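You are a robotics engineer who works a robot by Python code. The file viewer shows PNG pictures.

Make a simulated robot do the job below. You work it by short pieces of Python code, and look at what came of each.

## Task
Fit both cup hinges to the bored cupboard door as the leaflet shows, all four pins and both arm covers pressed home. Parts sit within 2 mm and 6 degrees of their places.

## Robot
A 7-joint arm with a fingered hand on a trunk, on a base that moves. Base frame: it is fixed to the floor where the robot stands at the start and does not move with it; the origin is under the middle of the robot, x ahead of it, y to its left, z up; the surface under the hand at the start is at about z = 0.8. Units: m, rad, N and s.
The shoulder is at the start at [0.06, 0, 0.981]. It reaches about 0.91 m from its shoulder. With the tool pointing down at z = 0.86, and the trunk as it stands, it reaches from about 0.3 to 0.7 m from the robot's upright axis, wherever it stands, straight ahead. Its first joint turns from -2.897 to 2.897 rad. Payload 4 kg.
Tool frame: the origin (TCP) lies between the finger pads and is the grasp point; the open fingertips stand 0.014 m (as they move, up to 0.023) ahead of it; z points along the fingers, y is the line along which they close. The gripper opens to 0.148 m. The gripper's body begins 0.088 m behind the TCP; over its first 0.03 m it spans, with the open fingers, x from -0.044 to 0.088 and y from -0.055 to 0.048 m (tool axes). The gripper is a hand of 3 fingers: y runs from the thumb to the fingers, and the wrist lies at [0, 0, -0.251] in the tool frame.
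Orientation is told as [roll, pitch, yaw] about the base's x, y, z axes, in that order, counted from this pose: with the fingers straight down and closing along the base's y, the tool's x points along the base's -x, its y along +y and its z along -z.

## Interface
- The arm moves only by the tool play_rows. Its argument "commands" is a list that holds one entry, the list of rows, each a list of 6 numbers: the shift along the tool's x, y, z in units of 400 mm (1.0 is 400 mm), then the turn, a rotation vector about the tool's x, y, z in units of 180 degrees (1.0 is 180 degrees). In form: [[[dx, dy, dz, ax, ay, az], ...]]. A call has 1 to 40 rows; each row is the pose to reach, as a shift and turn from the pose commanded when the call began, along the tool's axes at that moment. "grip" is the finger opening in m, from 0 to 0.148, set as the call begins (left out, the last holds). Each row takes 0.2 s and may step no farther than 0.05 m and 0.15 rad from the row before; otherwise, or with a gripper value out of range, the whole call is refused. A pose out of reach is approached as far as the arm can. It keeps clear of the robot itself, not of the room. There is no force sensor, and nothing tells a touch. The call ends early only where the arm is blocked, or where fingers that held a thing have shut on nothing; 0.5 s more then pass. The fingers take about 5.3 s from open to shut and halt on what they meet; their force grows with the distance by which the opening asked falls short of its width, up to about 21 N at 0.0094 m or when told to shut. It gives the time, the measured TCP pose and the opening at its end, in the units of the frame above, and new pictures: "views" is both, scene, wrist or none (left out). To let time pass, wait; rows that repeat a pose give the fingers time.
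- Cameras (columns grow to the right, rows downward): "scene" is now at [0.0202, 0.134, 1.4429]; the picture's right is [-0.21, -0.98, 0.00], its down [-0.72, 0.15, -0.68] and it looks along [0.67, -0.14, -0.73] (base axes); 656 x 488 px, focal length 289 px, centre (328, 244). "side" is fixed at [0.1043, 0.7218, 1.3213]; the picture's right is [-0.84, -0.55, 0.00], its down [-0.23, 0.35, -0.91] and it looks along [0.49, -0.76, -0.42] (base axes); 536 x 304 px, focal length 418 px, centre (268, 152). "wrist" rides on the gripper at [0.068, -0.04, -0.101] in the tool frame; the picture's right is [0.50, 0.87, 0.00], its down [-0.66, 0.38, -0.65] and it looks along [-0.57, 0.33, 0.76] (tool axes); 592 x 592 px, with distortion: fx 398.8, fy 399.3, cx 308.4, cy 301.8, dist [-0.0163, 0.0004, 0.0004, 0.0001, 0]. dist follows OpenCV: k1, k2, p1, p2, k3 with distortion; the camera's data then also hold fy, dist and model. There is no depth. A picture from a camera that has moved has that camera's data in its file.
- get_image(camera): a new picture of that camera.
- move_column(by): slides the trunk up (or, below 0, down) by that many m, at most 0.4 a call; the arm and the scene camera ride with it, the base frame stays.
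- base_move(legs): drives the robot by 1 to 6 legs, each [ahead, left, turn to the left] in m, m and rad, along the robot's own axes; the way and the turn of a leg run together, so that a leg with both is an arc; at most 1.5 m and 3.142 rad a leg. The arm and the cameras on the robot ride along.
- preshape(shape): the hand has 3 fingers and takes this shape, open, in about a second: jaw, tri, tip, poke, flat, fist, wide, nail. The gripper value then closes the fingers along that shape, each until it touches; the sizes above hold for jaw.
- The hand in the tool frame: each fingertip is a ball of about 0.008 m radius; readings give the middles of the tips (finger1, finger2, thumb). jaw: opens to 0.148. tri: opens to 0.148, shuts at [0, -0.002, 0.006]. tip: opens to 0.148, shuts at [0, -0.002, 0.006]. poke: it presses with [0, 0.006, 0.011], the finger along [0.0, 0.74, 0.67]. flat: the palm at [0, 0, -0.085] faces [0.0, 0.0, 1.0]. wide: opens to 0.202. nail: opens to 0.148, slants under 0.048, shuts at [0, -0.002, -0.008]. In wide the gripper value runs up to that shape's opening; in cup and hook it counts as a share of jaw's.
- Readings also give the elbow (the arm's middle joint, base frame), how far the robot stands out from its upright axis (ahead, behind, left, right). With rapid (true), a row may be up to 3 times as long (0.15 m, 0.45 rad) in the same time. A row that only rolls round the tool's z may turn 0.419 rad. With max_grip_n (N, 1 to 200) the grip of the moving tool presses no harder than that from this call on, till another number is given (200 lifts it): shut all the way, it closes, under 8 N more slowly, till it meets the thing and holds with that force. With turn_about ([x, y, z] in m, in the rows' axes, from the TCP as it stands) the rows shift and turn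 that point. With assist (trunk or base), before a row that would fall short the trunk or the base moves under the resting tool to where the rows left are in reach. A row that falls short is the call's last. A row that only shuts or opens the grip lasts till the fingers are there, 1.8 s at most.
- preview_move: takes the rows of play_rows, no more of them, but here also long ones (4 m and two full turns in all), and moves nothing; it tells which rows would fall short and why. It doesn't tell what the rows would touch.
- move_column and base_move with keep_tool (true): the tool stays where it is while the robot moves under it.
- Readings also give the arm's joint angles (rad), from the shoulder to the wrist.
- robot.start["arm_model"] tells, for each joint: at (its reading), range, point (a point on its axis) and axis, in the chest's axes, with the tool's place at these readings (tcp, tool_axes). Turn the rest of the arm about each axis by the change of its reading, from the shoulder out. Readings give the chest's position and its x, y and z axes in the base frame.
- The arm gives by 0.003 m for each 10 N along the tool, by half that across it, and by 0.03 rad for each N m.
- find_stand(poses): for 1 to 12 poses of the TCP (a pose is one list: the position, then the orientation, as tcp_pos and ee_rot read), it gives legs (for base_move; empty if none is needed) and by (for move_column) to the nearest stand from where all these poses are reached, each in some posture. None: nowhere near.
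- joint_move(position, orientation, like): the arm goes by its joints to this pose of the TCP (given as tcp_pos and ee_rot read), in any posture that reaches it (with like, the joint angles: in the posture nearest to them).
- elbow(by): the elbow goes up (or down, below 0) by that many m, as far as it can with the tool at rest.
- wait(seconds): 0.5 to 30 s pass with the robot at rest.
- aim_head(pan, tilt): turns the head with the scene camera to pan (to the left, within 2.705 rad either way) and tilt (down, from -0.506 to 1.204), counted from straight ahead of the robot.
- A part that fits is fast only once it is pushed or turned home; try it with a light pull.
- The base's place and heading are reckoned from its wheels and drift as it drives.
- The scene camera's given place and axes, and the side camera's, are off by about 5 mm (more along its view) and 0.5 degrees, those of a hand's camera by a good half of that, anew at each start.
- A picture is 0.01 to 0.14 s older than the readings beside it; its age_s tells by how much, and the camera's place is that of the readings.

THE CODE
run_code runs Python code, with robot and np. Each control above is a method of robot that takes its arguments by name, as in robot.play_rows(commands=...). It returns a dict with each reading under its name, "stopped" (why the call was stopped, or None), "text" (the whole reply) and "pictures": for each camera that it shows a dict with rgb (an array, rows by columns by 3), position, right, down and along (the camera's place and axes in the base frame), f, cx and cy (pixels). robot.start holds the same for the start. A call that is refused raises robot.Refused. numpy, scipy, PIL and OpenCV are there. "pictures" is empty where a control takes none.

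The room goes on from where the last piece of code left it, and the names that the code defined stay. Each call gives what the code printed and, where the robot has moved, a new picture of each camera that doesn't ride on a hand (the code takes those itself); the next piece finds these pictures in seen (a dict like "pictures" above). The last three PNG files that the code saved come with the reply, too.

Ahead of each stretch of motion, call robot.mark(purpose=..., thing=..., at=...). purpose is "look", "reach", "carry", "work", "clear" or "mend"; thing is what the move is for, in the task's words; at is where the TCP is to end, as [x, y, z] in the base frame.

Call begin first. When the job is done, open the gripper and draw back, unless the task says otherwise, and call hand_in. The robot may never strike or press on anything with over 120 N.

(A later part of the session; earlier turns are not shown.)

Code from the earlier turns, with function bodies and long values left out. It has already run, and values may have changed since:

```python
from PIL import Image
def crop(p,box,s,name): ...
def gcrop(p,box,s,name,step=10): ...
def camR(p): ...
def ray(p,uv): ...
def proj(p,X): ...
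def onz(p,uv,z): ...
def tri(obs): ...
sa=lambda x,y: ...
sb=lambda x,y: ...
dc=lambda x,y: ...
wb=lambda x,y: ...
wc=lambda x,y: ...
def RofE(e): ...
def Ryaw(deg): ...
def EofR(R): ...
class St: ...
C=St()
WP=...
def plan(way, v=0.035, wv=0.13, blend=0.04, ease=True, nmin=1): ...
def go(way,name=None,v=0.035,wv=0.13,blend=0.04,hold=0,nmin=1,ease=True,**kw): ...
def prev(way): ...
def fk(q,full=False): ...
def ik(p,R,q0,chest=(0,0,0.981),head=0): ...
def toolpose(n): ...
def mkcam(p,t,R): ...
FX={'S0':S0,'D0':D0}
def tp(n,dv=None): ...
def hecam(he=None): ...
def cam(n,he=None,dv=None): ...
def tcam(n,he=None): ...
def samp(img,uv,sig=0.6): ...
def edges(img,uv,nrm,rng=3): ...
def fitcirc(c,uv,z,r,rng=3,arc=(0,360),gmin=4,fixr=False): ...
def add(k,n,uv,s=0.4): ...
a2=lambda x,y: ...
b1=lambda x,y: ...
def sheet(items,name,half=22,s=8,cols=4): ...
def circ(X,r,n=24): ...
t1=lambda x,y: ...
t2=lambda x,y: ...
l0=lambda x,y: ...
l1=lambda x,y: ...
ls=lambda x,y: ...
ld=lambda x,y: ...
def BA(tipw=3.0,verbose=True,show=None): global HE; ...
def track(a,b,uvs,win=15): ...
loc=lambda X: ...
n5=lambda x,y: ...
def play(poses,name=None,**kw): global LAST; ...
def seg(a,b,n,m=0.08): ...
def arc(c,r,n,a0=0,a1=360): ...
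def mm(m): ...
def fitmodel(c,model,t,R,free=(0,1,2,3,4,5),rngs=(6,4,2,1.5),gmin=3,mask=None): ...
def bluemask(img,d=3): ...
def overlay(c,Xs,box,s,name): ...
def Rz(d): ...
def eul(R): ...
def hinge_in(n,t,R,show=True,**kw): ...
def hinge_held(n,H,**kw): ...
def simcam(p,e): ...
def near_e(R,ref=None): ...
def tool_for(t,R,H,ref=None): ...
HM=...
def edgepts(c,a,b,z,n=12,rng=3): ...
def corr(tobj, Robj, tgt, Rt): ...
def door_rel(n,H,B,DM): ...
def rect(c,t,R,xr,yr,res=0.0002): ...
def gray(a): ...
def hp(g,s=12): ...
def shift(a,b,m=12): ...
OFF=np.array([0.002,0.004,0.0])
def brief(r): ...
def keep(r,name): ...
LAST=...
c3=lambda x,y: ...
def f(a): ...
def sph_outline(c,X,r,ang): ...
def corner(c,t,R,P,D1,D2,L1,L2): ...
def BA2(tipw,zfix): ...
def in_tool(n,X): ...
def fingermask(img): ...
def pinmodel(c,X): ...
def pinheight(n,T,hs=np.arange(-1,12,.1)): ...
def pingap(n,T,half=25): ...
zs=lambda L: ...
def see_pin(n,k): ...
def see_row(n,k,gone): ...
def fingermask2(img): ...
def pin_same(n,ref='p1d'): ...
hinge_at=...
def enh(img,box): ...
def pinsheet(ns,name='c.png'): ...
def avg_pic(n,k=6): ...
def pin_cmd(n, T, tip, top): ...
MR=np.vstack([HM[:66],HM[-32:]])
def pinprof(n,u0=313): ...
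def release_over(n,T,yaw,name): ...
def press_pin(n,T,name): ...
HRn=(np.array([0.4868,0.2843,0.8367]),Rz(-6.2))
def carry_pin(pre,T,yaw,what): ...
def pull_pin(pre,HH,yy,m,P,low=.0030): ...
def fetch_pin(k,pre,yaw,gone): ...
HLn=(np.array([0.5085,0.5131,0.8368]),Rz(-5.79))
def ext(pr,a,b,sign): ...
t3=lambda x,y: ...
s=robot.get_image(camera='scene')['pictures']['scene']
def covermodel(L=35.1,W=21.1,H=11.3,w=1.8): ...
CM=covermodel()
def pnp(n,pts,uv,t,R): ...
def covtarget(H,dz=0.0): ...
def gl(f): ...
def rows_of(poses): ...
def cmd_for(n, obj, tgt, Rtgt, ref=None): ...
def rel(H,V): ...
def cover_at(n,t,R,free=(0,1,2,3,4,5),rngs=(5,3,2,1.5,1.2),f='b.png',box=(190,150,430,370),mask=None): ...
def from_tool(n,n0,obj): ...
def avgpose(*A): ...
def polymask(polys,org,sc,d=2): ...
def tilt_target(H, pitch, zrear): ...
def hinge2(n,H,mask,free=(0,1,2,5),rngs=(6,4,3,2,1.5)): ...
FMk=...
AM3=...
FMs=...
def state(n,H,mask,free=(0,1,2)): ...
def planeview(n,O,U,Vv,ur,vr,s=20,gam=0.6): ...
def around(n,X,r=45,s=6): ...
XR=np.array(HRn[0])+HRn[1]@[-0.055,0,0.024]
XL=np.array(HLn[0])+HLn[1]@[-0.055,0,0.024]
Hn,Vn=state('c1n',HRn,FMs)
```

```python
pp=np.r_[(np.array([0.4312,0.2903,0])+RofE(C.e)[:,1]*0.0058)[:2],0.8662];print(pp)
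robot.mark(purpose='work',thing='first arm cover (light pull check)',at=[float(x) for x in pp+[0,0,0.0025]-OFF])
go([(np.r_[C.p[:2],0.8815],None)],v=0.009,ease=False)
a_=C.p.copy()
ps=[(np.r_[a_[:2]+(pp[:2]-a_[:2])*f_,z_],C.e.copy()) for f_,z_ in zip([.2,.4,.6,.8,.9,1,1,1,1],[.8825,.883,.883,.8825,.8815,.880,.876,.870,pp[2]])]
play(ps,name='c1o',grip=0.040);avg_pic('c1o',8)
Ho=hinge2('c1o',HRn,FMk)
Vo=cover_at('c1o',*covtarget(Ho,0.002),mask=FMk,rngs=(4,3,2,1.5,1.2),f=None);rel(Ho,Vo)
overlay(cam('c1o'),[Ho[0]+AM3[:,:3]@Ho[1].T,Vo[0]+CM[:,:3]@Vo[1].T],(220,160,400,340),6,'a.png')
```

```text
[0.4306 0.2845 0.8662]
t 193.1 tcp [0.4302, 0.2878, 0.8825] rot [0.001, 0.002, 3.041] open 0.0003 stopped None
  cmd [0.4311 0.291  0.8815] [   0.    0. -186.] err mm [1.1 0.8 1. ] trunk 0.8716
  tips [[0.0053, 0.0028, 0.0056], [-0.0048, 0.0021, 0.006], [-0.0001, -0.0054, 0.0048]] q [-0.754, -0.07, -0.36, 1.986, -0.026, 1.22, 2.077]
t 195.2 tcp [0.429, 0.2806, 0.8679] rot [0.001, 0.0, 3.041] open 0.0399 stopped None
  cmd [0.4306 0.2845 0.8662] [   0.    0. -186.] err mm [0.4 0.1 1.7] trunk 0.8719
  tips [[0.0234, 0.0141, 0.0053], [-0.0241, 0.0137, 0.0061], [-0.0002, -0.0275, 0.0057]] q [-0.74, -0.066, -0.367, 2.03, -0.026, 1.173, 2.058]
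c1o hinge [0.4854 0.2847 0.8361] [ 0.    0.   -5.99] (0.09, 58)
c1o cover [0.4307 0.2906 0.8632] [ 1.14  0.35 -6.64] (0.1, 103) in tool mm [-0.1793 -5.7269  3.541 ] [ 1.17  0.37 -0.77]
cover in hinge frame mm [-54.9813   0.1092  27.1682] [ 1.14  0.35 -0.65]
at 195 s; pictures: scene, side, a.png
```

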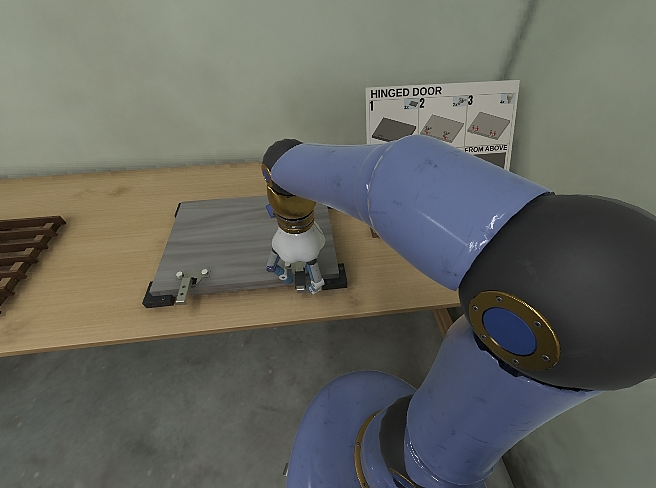

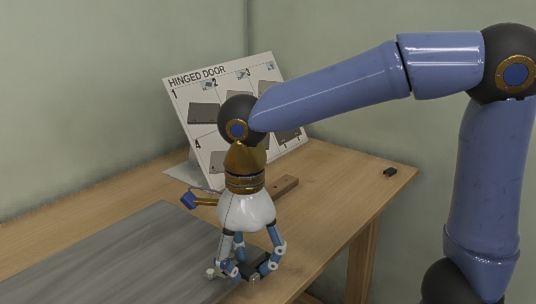

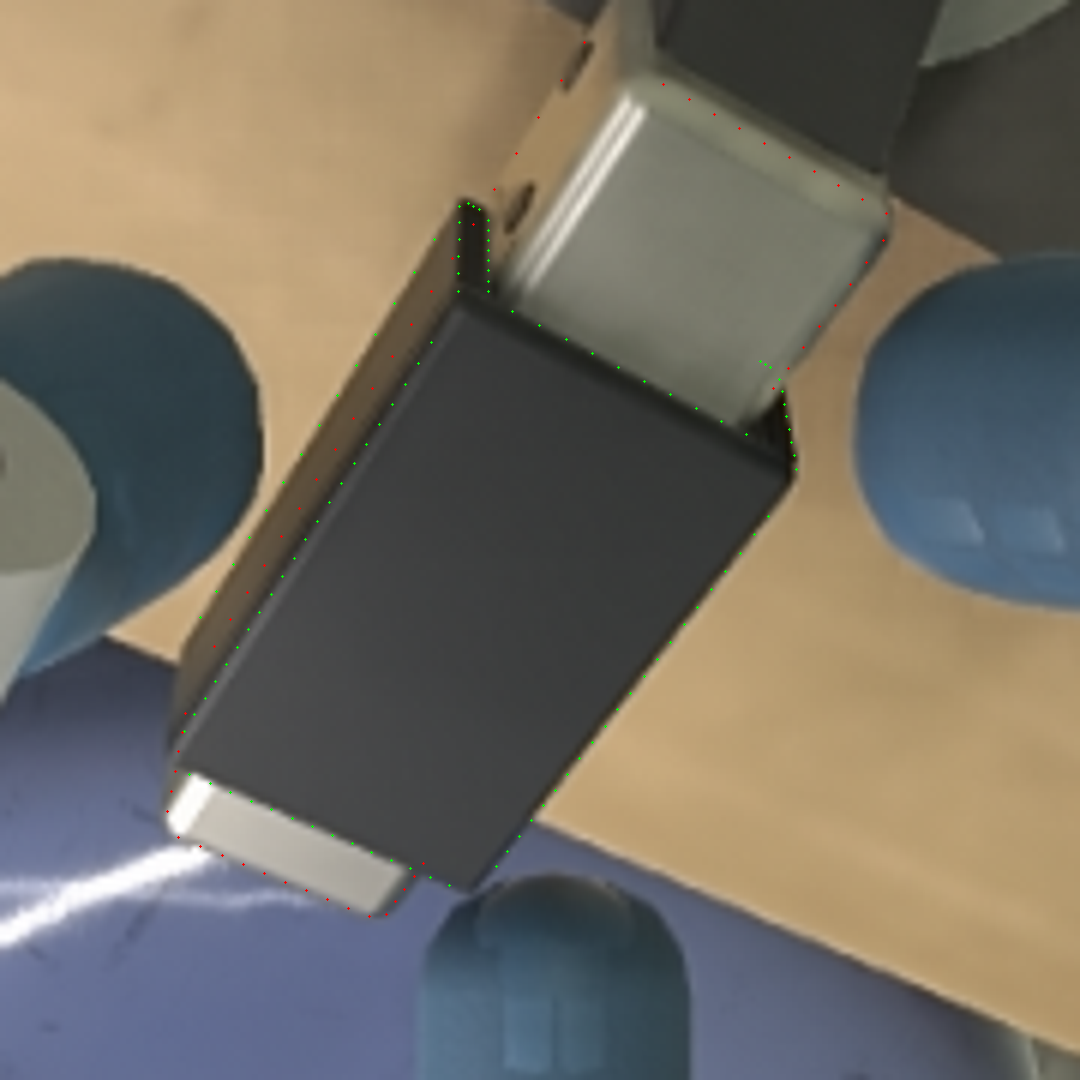

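```python
pq=C.p-[0,0,0.0015]
play([(pq,C.e.copy())]*6,name='c1p',grip=0.0,max_grip_n=3);avg_pic('c1p',6)
FMp=bluemask(WP['c1e']['rgb'],5)
Hp=hinge2('c1p',HRn,FMp)
Vp=cover_at('c1p',*covtarget(Hp,0.002),mask=FMp,rngs=(4,3,2,1.5,1.2),f=None);rel(Hp,Vp);print('tcp',Hp[1].T@(tp('c1p')[0]-Hp[0])*1e3)
overlay(cam('c1p'),[Hp[0]+AM3[:,:3]@Hp[1].T,Vp[0]+CM[:,:3]@Vp[1].T],(220,160,400,340),6,'a.png')
if LAST['opening']<0.0325:
    go([(pq+[0,0,0.0025],None)],name='c1q',v=0.0015,ease=False);avg_pic('c1q',6)
    Hq=hinge2('c1q',HRn,FMp)
    Vq=cover_at('c1q',*covtarget(Hq,0.002),mask=FMp,rngs=(5,4,3,2,1.5,1.2),f=None);rel(Hq,Vq);print('tcp',Hq[1].T@(tp('c1q')[0]-Hq[0])*1e3)
    overlay(cam('c1q'),[Hq[0]+AM3[:,:3]@Hq[1].T,Vq[0]+CM[:,:3]@Vq[1].T],(220,160,400,340),6,'b.png')
```

```text
t 197.2 tcp [0.43, 0.2795, 0.8654] rot [0.001, 0.002, 3.041] open 0.0279 stopped None
  cmd [0.4306 0.2845 0.8647] [   0.    0. -186.] err mm [ 1.4 -1.   0.7] trunk 0.8719
  tips [[0.019, 0.0116, 0.0063], [-0.0179, 0.0113, 0.0052], [-0.0001, -0.0231, 0.0061]] q [-0.74, -0.066, -0.365, 2.037, -0.026, 1.166, 2.059]
c1p hinge [0.4862 0.2841 0.837 ] [ 0.    0.   -6.17] (0.02, 58)
c1p cover [0.431  0.2902 0.8631] [ 1.   -0.79 -6.88] (0.1, 62) in tool mm [-0.5909 -5.7967  1.8165] [ 1.03 -0.71 -1.  ]
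cover in hinge frame mm [-55.4993   0.1461  26.0616] [ 1.   -0.79 -0.72]
tcp [-54.8821  -5.6467  27.8816]
t 197.9 tcp [0.4289, 0.2796, 0.8672] rot [0.001, 0.002, 3.041] open 0.0285 stopped None
  cmd [0.4306 0.2845 0.8672] [   0.    0. -186.] err mm [ 0.3 -0.9  0. ] trunk 0.8718
  tips [[0.0199, 0.0112, 0.0057], [-0.0179, 0.0113, 0.0052], [-0.0001, -0.0231, 0.0061]] q [-0.74, -0.068, -0.365, 2.032, -0.028, 1.171, 2.059]
c1q hinge [0.4856 0.2842 0.838 ] [ 0.   0.  -6.2] (0.09, 59)
c1q cover [0.431  0.2905 0.8652] [-0.13  0.18 -6.74] (0.1, 66) in tool mm [-0.2033 -6.162   1.9861] [-0.12  0.23 -0.89]
cover in hinge frame mm [-54.9513   0.2981  27.1246] [-0.13  0.18 -0.54]
tcp [-54.7124  -5.8621  29.1121]
at 198 s; pictures: scene, side, a.png, b.png
```

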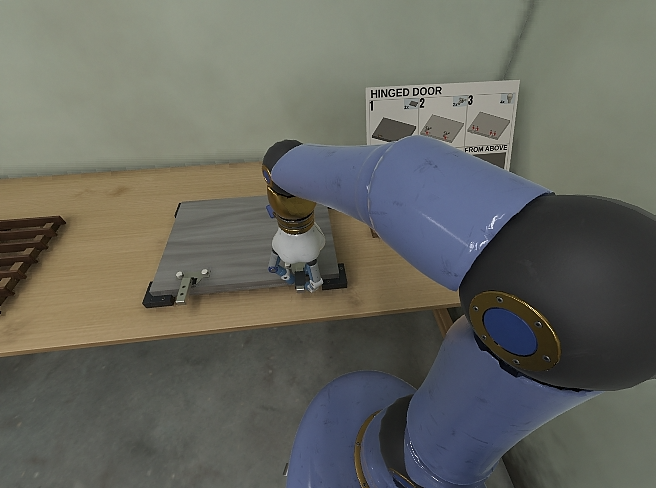

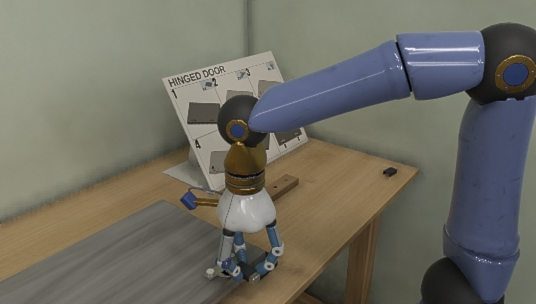

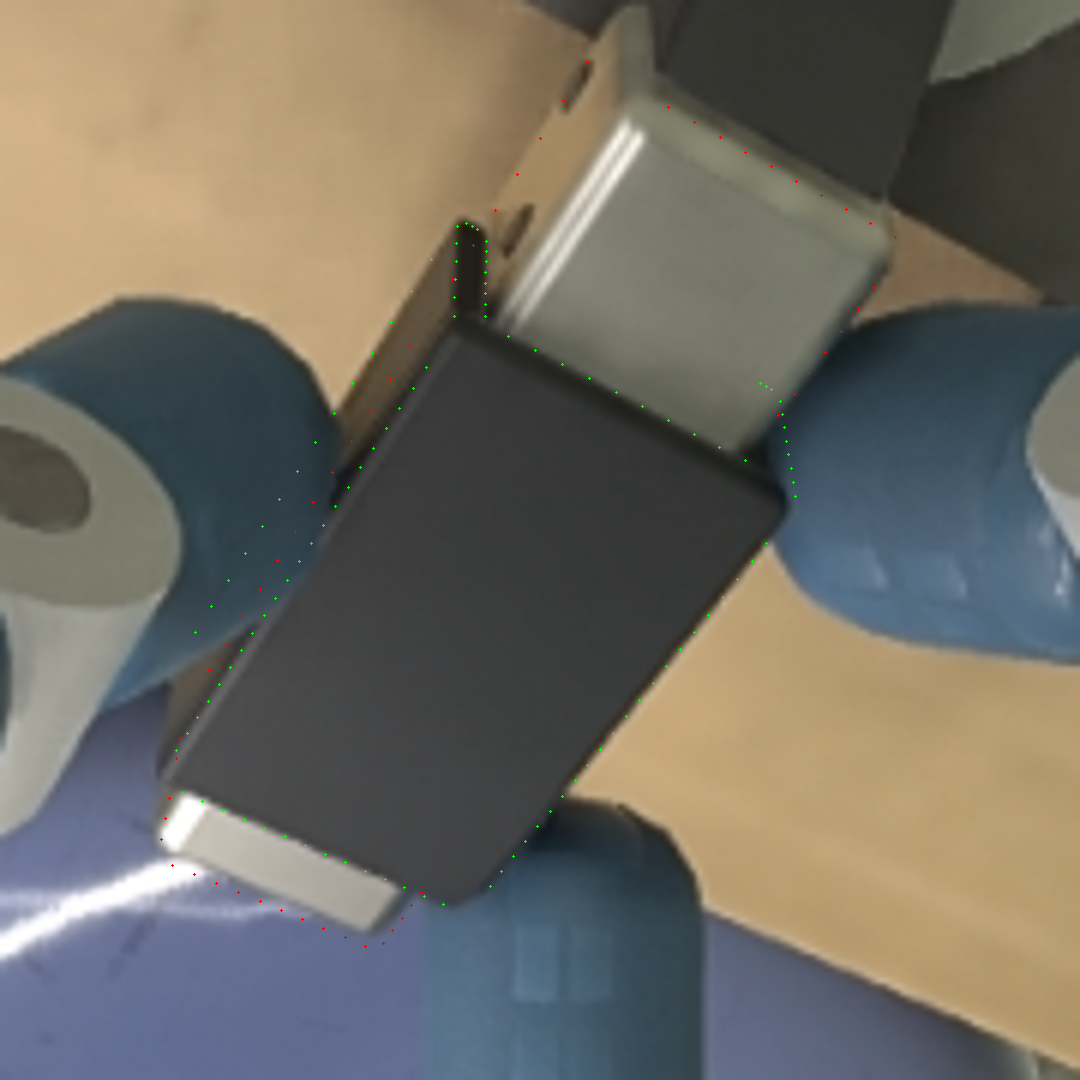

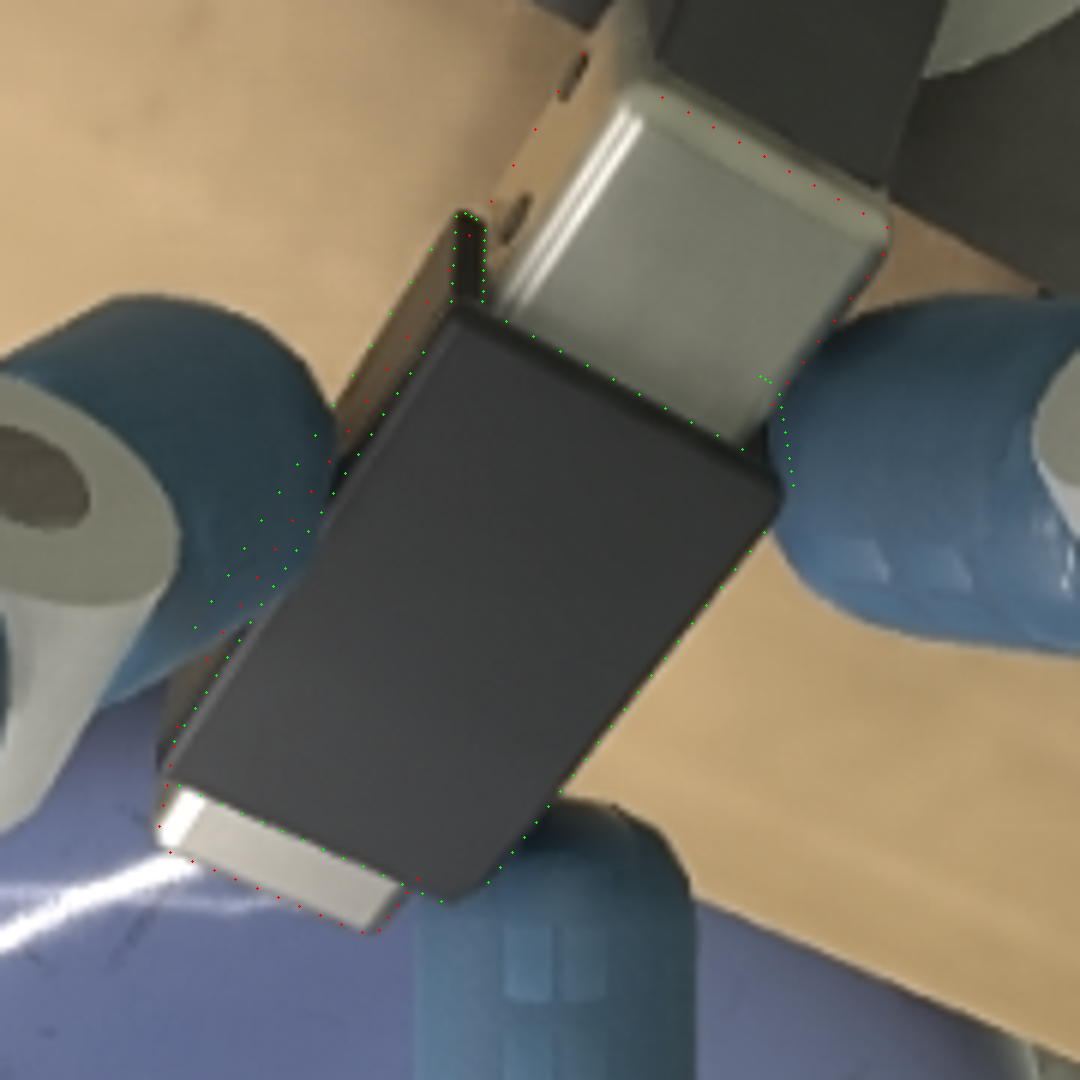

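```python
def strip(n,H,V):
    c_=cam(n);out=[]
    for T_,m_ in [(V,mm([seg((-17.55,-3,0),(-17.55,6,0),12)])),(H,mm([seg((-80.2,-5,23.9),(-80.2,5,23.9),12)])),(V,mm([seg((17.55,-5,-1.8),(17.55,5,-1.8),12)])),(H,mm([seg((-23.3,-5,23.5),(-23.3,5,23.5),12)]))]:
        X_=T_[0]+m_[:,:3]@T_[1].T;u_=proj(c_,X_);d_=u_[-1]-u_[0];n_=np.array([d_[1],-d_[0]]);n_/=np.linalg.norm(n_)
        e_,g_=edges(c_['rgb'],u_,np.tile(n_,(12,1)),3)
        out.append(np.median([(H[1].T@(onz(c_,x_,H[0][2]+0.0242)-H[0]))[0] for x_ in e_])*1e3)
    print(n,np.round(out,2),'rear strip',round(out[0]-out[1],2),'front strip',round(out[3]-out[2],2))
strip('c1o',Ho,Vo);strip('c1p',Hp,Vp);strip('c1q',Hq,Vq)
s_=robot.get_image(camera='scene')['pictures']['scene'];d_=robot.get_image(camera='side')['pictures']['side']
s2=dict(s_,position=s_['position']+OFF)
X2=np.array([0.3722,-0.2868,0.8115]);print(proj(s2,X2))
overlay(s2,[X2+CM[:,:3]@Rz(75.8).T],(500,220,620,320),8,'a.png')
print(list(FX.keys()))
```

```text
c1o [-74.99 -79.7  -37.94 -23.09] rear strip 4.71 front strip 14.85
c1p [-74.37 -78.79 -38.07 -23.38] rear strip 4.42 front strip 14.69
c1q [-74.92 -79.6  -37.92 -23.06] rear strip 4.68 front strip 14.86
[555.6141 269.8642]
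['S0', 'D0', 'S1']
at 198 s; pictures: a.png
```

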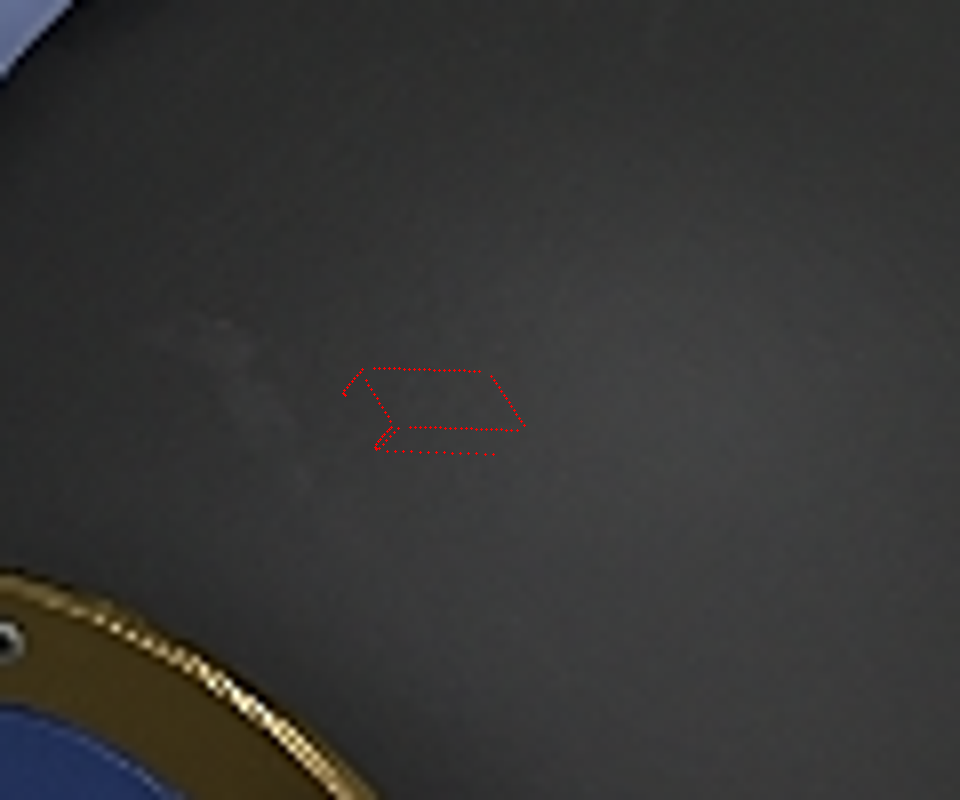

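```python
go([(C.p+[0,0,0.0025],None)],name='c1r',v=0.0015,ease=False);avg_pic('c1r',6)
Hr_=hinge2('c1r',HRn,FMp)
Vr_=cover_at('c1r',*covtarget(Hr_,0.002),mask=FMp,rngs=(5,4,3,2,1.5,1.2),f=None);rel(Hr_,Vr_);print('tcp',Hr_[1].T@(tp('c1r')[0]-Hr_[0])*1e3)
strip('c1r',Hr_,Vr_)
overlay(cam('c1r'),[Hr_[0]+AM3[:,:3]@Hr_[1].T,Vr_[0]+CM[:,:3]@Vr_[1].T],(220,160,400,340),6,'b.png')
```

```text
t 198.5 tcp [0.4289, 0.2796, 0.8703] rot [0.001, 0.002, 3.039] open 0.028 stopped None
  cmd [0.4306 0.2845 0.8697] [   0.    0. -186.] err mm [ 0.3 -0.9  0.6] trunk 0.8719
  tips [[0.0197, 0.0117, 0.0059], [-0.0179, 0.0113, 0.0052], [-0.0001, -0.0231, 0.0061]] q [-0.74, -0.068, -0.365, 2.026, -0.028, 1.178, 2.059]
c1r hinge [0.4854 0.284  0.8382] [ 0.    0.   -6.56] (0.09, 58)
c1r cover [0.432  0.2906 0.8674] [-0.68  1.62 -6.97] (0.09, 63) in tool mm [ 0.7042 -6.609   2.2764] [-0.65  1.66 -1.04]
cover in hinge frame mm [-53.8086   0.5217  29.2131] [-0.68  1.62 -0.41]
tcp [-54.4414  -6.0935  31.4925]
c1r [-75.75 -80.85 -37.57 -22.54] rear strip 5.09 front strip 15.03
at 199 s; pictures: scene, side, b.png
```

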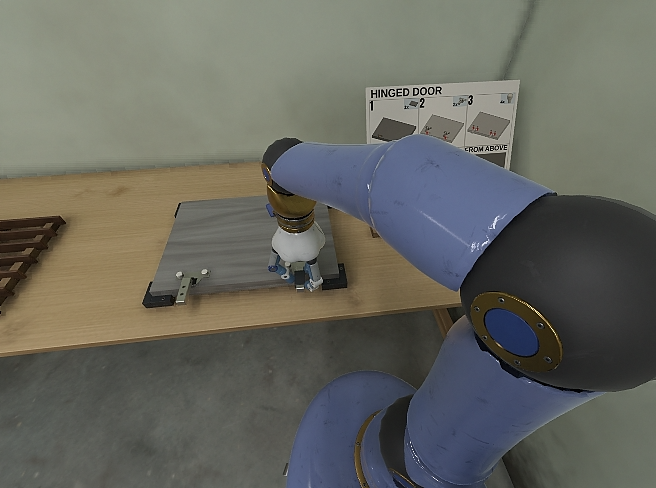

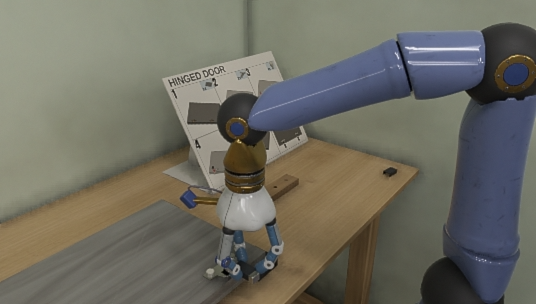

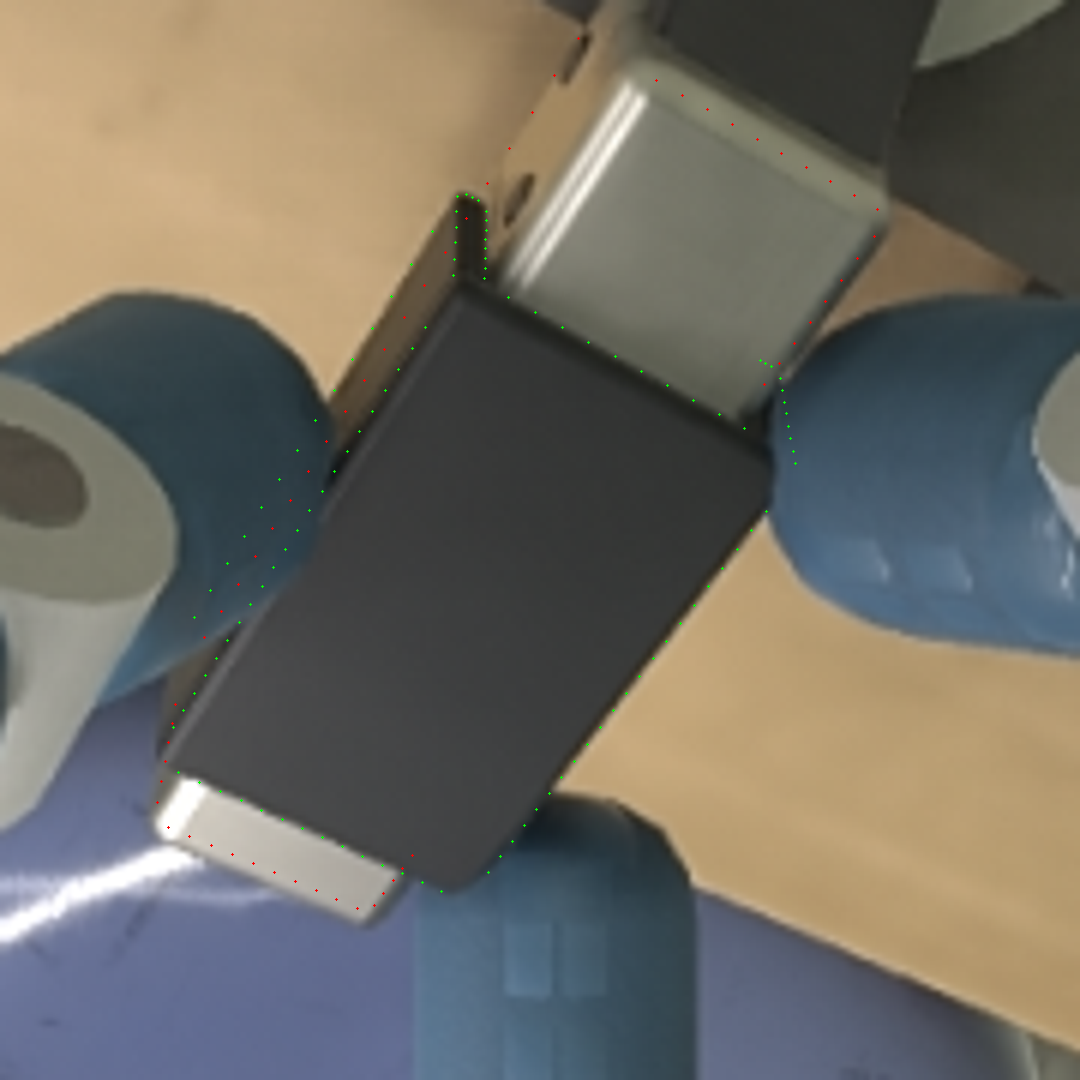

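```python
a_=C.p.copy()
robot.mark(purpose='clear',thing='first arm cover',at=[float(x) for x in a_+[0,-0.002,0.02]-OFF])
play([(a_+[0,dy,dz],C.e.copy()) for dy,dz in [(0,0),(0,0),(0,0.002),(0,0.009),(-0.002,0.020)]],name='c1s',grip=0.046);avg_pic('c1s',6)
Hs=hinge2('c1s',HRn,FMk)
Vs=cover_at('c1s',*covtarget(Hs,0.001),mask=FMk,rngs=(4,3,2,1.5,1.2),f=None);rel(Hs,Vs);strip('c1s',Hs,Vs)
for sg in (1,-1): pinheight('c1s',Hs[0]+Hs[1]@[0,sg*0.026,0])
overlay(cam('c1s'),[Hs[0]+np.vstack([AM3,HM[:66]])[:,:3]@Hs[1].T,Vs[0]+CM[:,:3]@Vs[1].T],(200,0,490,300),3.6,'a.png')
for uv_ in [(862/1.8,722/1.8),(985/1.8,868/1.8)]: print('wall foot',onz(s2,uv_,0))
Rt2=RofE(np.radians([0,0,-76.2]));ph=X2-Rt2@[-0.0042,-0.0022,0];ph[2]=0.842
ps=plan([((0.425,0.23,0.905),-180),((ph[0]+0.005,ph[1]+0.06,0.885),-82),(ph,-76.2)],v=0.04)
print(len(ps),ph);print(robot.preview_move(commands=[rows_of(ps)])['text'])
```

```text
t 201.0 tcp [0.4291, 0.2785, 0.8905] rot [-0.001, 0.004, 3.041] open 0.0449 stopped None
  cmd [0.4306 0.2825 0.8897] [   0.    0. -186.] err mm [ 0.5 -0.   0.8] trunk 0.8719
  tips [[0.0267, 0.0143, 0.0057], [-0.0268, 0.0153, 0.0056], [0.0001, -0.0308, 0.0058]] q [-0.737, -0.093, -0.358, 1.979, -0.035, 1.246, 2.061]
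c1s hinge [0.4867 0.2843 0.8376] [ 0.    0.   -6.53] (0.09, 54)
c1s cover [0.4327 0.2912 0.8661] [-1.25 -0.49 -6.83] (0.09, 86) in tool mm [ 1.3411 -8.9717 24.713 ] [-1.29 -0.37 -0.96]
cover in hinge frame mm [-54.4174   0.7255  28.5428] [-1.25 -0.49 -0.29]
c1s [-74.68 -80.09 -37.85 -23.18] rear strip 5.41 front strip 14.67
c1s pin underside above seat mm 11.9 [np.float64(11.1), np.float64(11.9), np.float64(11.9)]
c1s pin underside above seat mm 1.5 [np.float64(2.3), np.float64(1.3), np.float64(1.6)]
wall foot [ 0.286  -0.3849  0.    ]
wall foot [-0.0018 -0.4779  0.    ]
19 [ 0.3733 -0.2822  0.842 ]
every row is in reach
fingertips at the last pose, as now bent (base frame): [[0.381, -0.257, 0.838], [0.394, -0.309, 0.838], [0.343, -0.294, 0.838]]
at 201 s; pictures: scene, side, a.png
```

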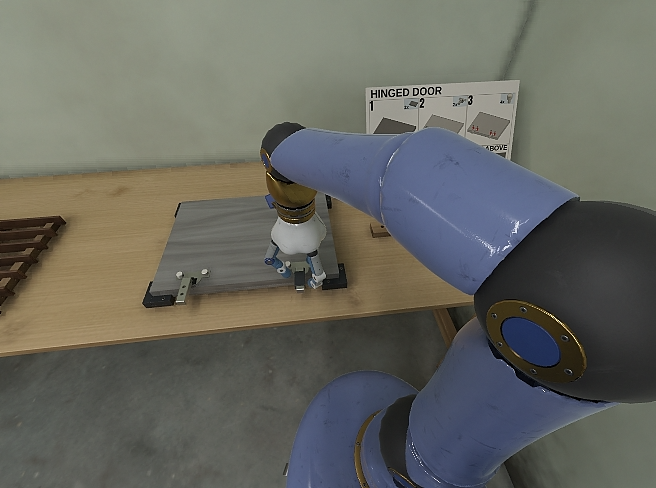

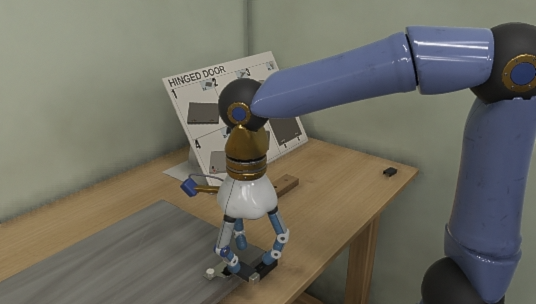

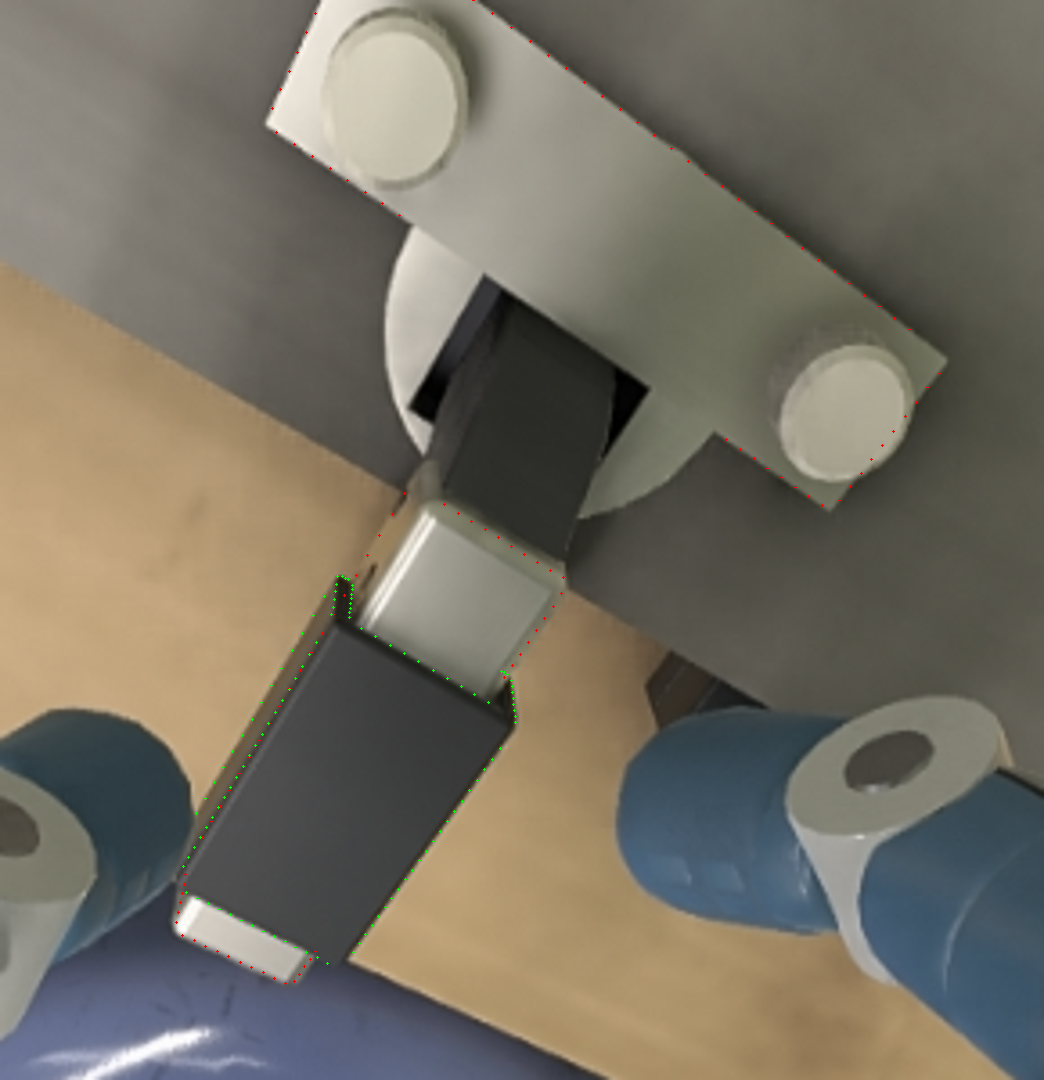

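```python
PM=mm([arc((0,0,7.5),6.5,40,0,351)])
ims=[]
for n_ in ['c1f','c1l','c1o','c1s']:
    Hh=hinge2(n_,HRn,FMk);row=[]
    for sg in (1,-1):
        T_=Hh[0]+Hh[1]@[0,sg*0.026,0]
        t_,R_,q_=fitmodel(cam(n_),PM,T_,np.eye(3),free=(0,1,2),rngs=(2,1.5,1.2),gmin=2)
        print('  pin',sg,Hh[1].T@(t_-T_)*1e3,q_)
        row.append(rect(cam(n_),T_+[0,0,0.0083],Hh[1],(-0.012,0.012),(-0.012,0.012),res=0.00009))
    ims.append(np.vstack(row))
Image.fromarray(np.hstack(ims)).save('a.png')
```

```text
c1f hinge [0.4866 0.2851 0.837 ] [ 0.    0.   -6.03] (0.1, 62)
  pin 1 [-0.0735 -0.004  -3.4785] (0.14, 32)
  pin -1 [ 0.5169 -0.2087  0.067 ] (0.09, 40)
c1l hinge [0.4852 0.2838 0.8365] [ 0.    0.   -5.62] (0.03, 61)
  pin 1 [ 0.113  -0.2997  0.3799] (0.1, 37)
  pin -1 [ 0.3384 -0.539  -0.2983] (0.1, 40)
c1o hinge [0.4854 0.2847 0.8361] [ 0.    0.   -5.99] (0.09, 58)
  pin 1 [ 0.2331  0.0728 -0.0935] (0.23, 32)
  pin -1 [ 0.0642 -0.4263  0.4084] (0.09, 39)
c1s hinge [0.4867 0.2843 0.8376] [ 0.    0.   -6.53] (0.09, 54)
  pin 1 [-0.4801 -0.062  -2.8262] (0.24, 34)
  pin -1 [ 0.2091 -0.2436  0.6885] (0.1, 40)
at 201 s; pictures: a.png
```

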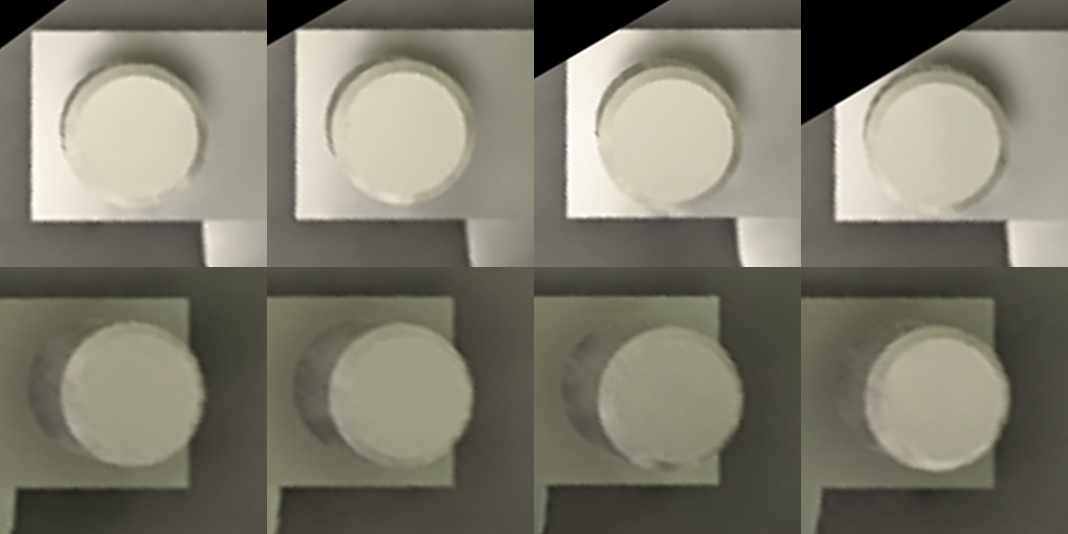

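```python
for uv_ in [(1082,518),(1020,450),(957,380)]: print('table right edge',onz(s2,np.array(uv_)/1.8,0.8))
d2=cam('D0')
for uv_ in [(418,172),(360,158),(290,138),(235,122)]: print('side: table edge',onz(d2,uv_,0.8))
# room corner: vertical line seen in both cameras
o1,v1=ray(s2,np.array([935,68])/1.8);o2,v2=ray(d2,(221,20))
k_=np.linalg.solve(np.c_[v1[:2],-v2[:2]],(o2-o1)[:2]);print('room corner',o1+v1*k_[0])
crop(s,(440,180,656,488),3.3,'a.png')
```

```text
table right edge [ 0.3145 -0.3616  0.8   ]
table right edge [ 0.4265 -0.3718  0.8   ]
table right edge [ 0.5732 -0.3863  0.8   ]
side: table edge [ 0.3098 -0.3446  0.8   ]
side: table edge [ 0.4742 -0.3404  0.8   ]
side: table edge [ 0.718  -0.3564  0.8   ]
side: table edge [ 0.9523 -0.3739  0.8   ]
room corner [ 1.2986 -0.7447  1.0445]
at 201 s; pictures: a.png
```

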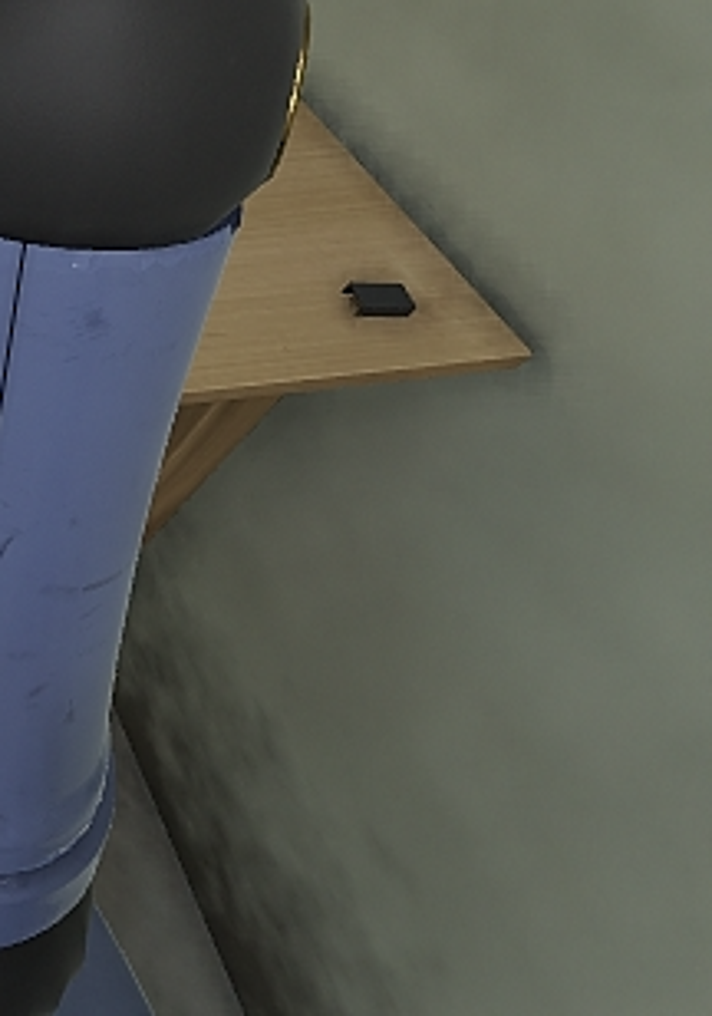

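```python
for uv_ in [(474.8,395.2),(514.2,486.7)]: print('wall foot',onz(s2,uv_,0))
robot.mark(purpose='reach',thing='second arm cover',at=[float(x) for x in np.r_[ph[:2],0.8145]-OFF])
play(ps,name='c2a');avg_pic('c2a',6)
crop(WP['c2a'],(0,0,592,592),1.6,'a.png')
CV2=cover_at('c2a',X2,Rz(75.8),free=(0,1,5),rngs=(12,8,5,3,2,1.5,1.2),box=(190,110,430,330))
```

```text
wall foot [ 0.3101 -0.3806  0.    ]
wall foot [ 0.0118 -0.3548  0.    ]
t 205.3 tcp [0.3726, -0.2872, 0.8437] rot [-0.003, -0.001, -1.326] open 0.0448 stopped None
  cmd [ 0.3733 -0.2822  0.842 ] [  0.    0.  -76.2] err mm [ 1.3 -1.   1.7] trunk 0.8721
  tips [[0.0267, 0.0143, 0.0057], [-0.0268, 0.0153, 0.0056], [0.0001, -0.0308, 0.0058]] q [-1.398, -0.822, -1.899, 1.339, -0.771, 1.499, -0.813]
c2a cover [ 0.3717 -0.2869  0.8115] [ 0.    0.   75.78] (0.11, 100) in tool mm [-3.4059 -2.3547 32.3368] [ -0.08  -0.08 -28.21]
at 205 s; pictures: scene, side, a.png, b.png
```

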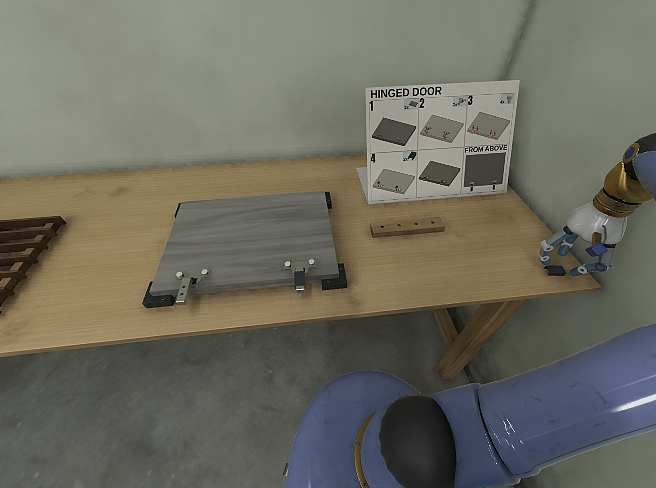

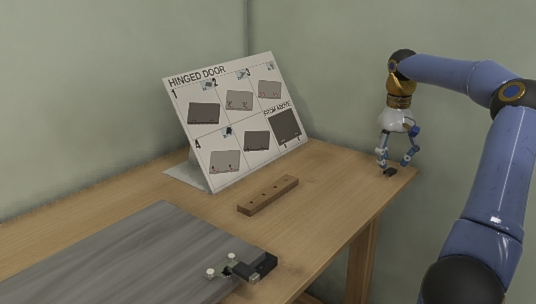

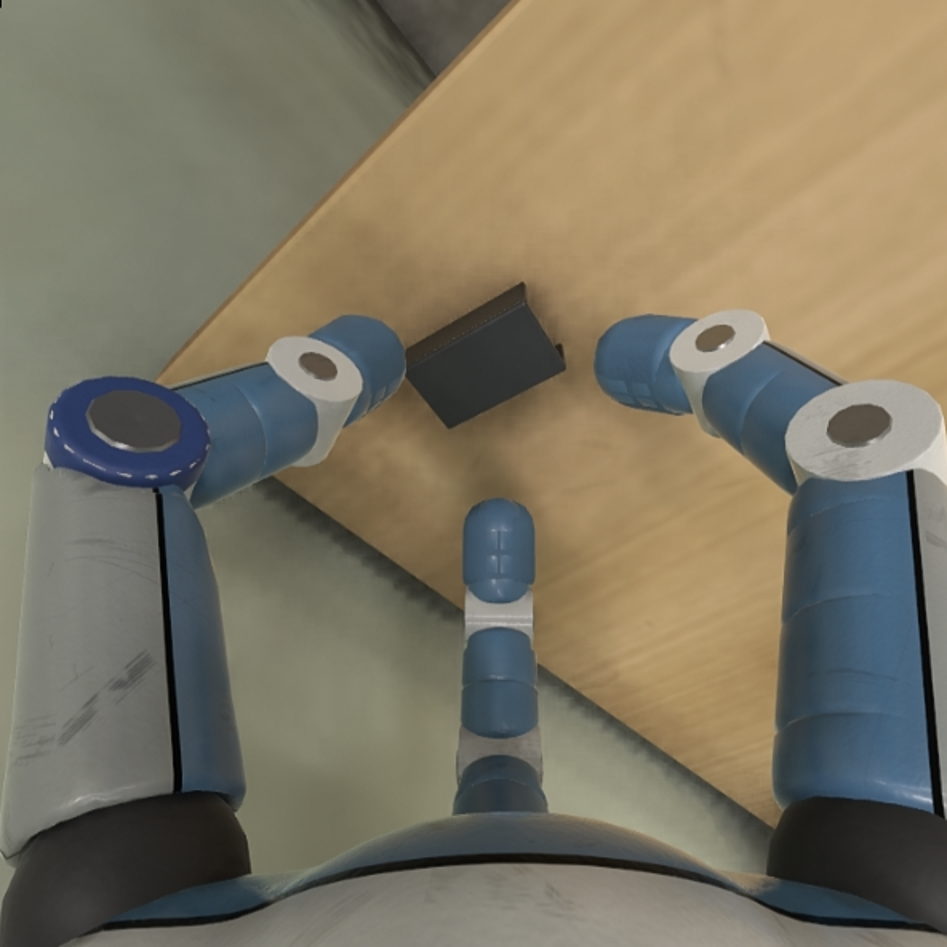

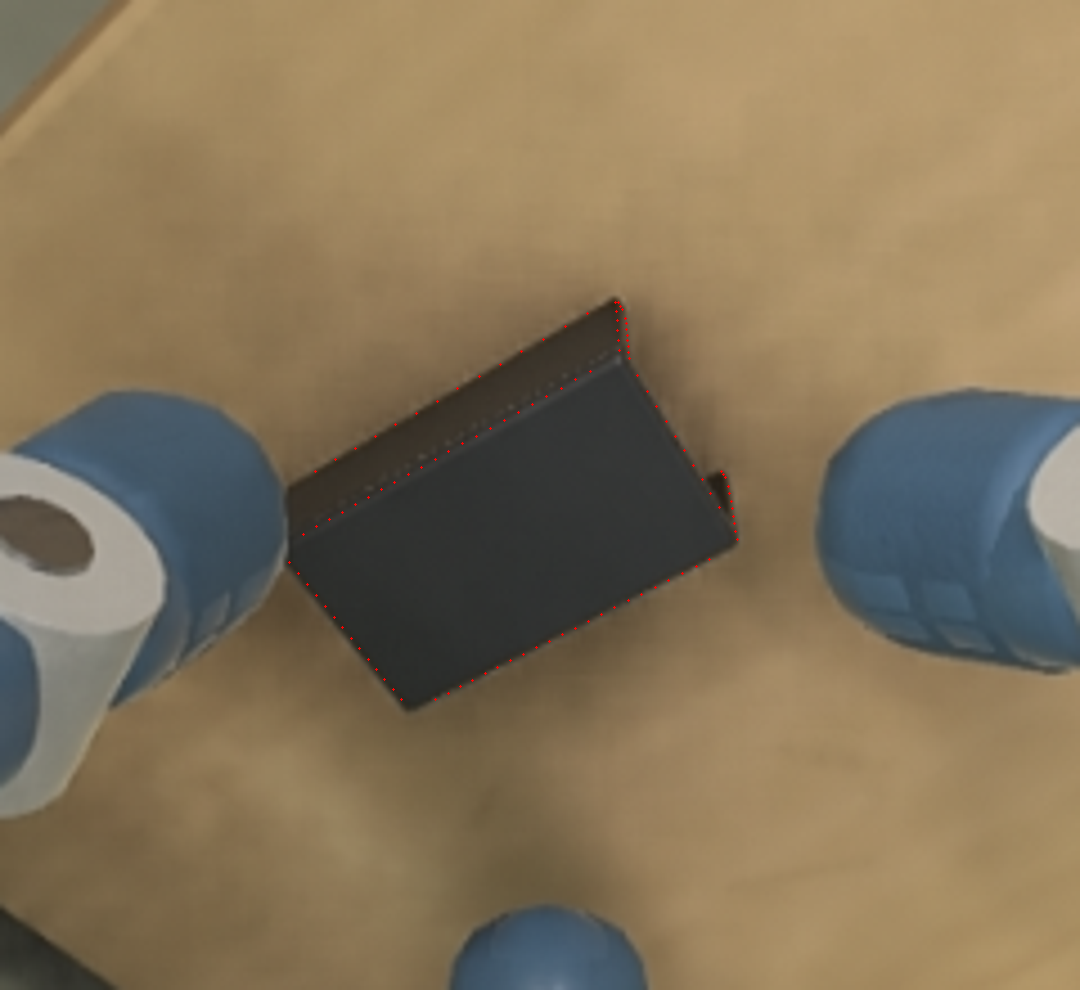

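```python
Vz=cover_at('c2a',*CV2,free=(0,1,2,5),rngs=(2,1.5,1.2),f=None)
V=avgpose(CV2,Vz);tt,Rt=tp('c2a')
tgt=C.p+(V[0]-Rt@[-0.0043,-0.0023,0.0032])-tt;tgt[2]=max(tgt[2],0.8136);print(tgt)
go([(tgt+[0,0,0.010],-76.2),(tgt,-76.2)],name='c2b',v=0.012,blend=0.005,grip=0.040);avg_pic('c2b',6)
CV2=cover_at('c2b',*CV2,free=(0,1,2,5),rngs=(6,4,3,2,1.5,1.2))
```

```text
c2a cover [ 0.3712 -0.2866  0.8128] [ 0.    0.   75.78] (0.16, 106) in tool mm [-2.9254 -2.7662 31.0821] [ -0.08  -0.08 -28.21]
[ 0.3728 -0.2812  0.8136]
t 206.5 tcp [0.3719, -0.2864, 0.8163] rot [-0.003, -0.003, -1.327] open 0.0391 stopped None
  cmd [ 0.3728 -0.2812  0.8136] [  0.    0.  -76.2] err mm [ 1.1 -1.2  2.7] trunk 0.8721
  tips [[0.0241, 0.0147, 0.0056], [-0.0238, 0.0144, 0.0067], [0.0007, -0.0285, 0.0063]] q [-1.382, -0.843, -1.911, 1.408, -0.794, 1.431, -0.784]
c2b cover [ 0.3708 -0.2865  0.8124] [ 0.    0.   75.96] (0.11, 99) in tool mm [-4.6633 -2.7073  4.0821] [ -0.08  -0.21 -27.96]
at 207 s; pictures: scene, side, b.png
```

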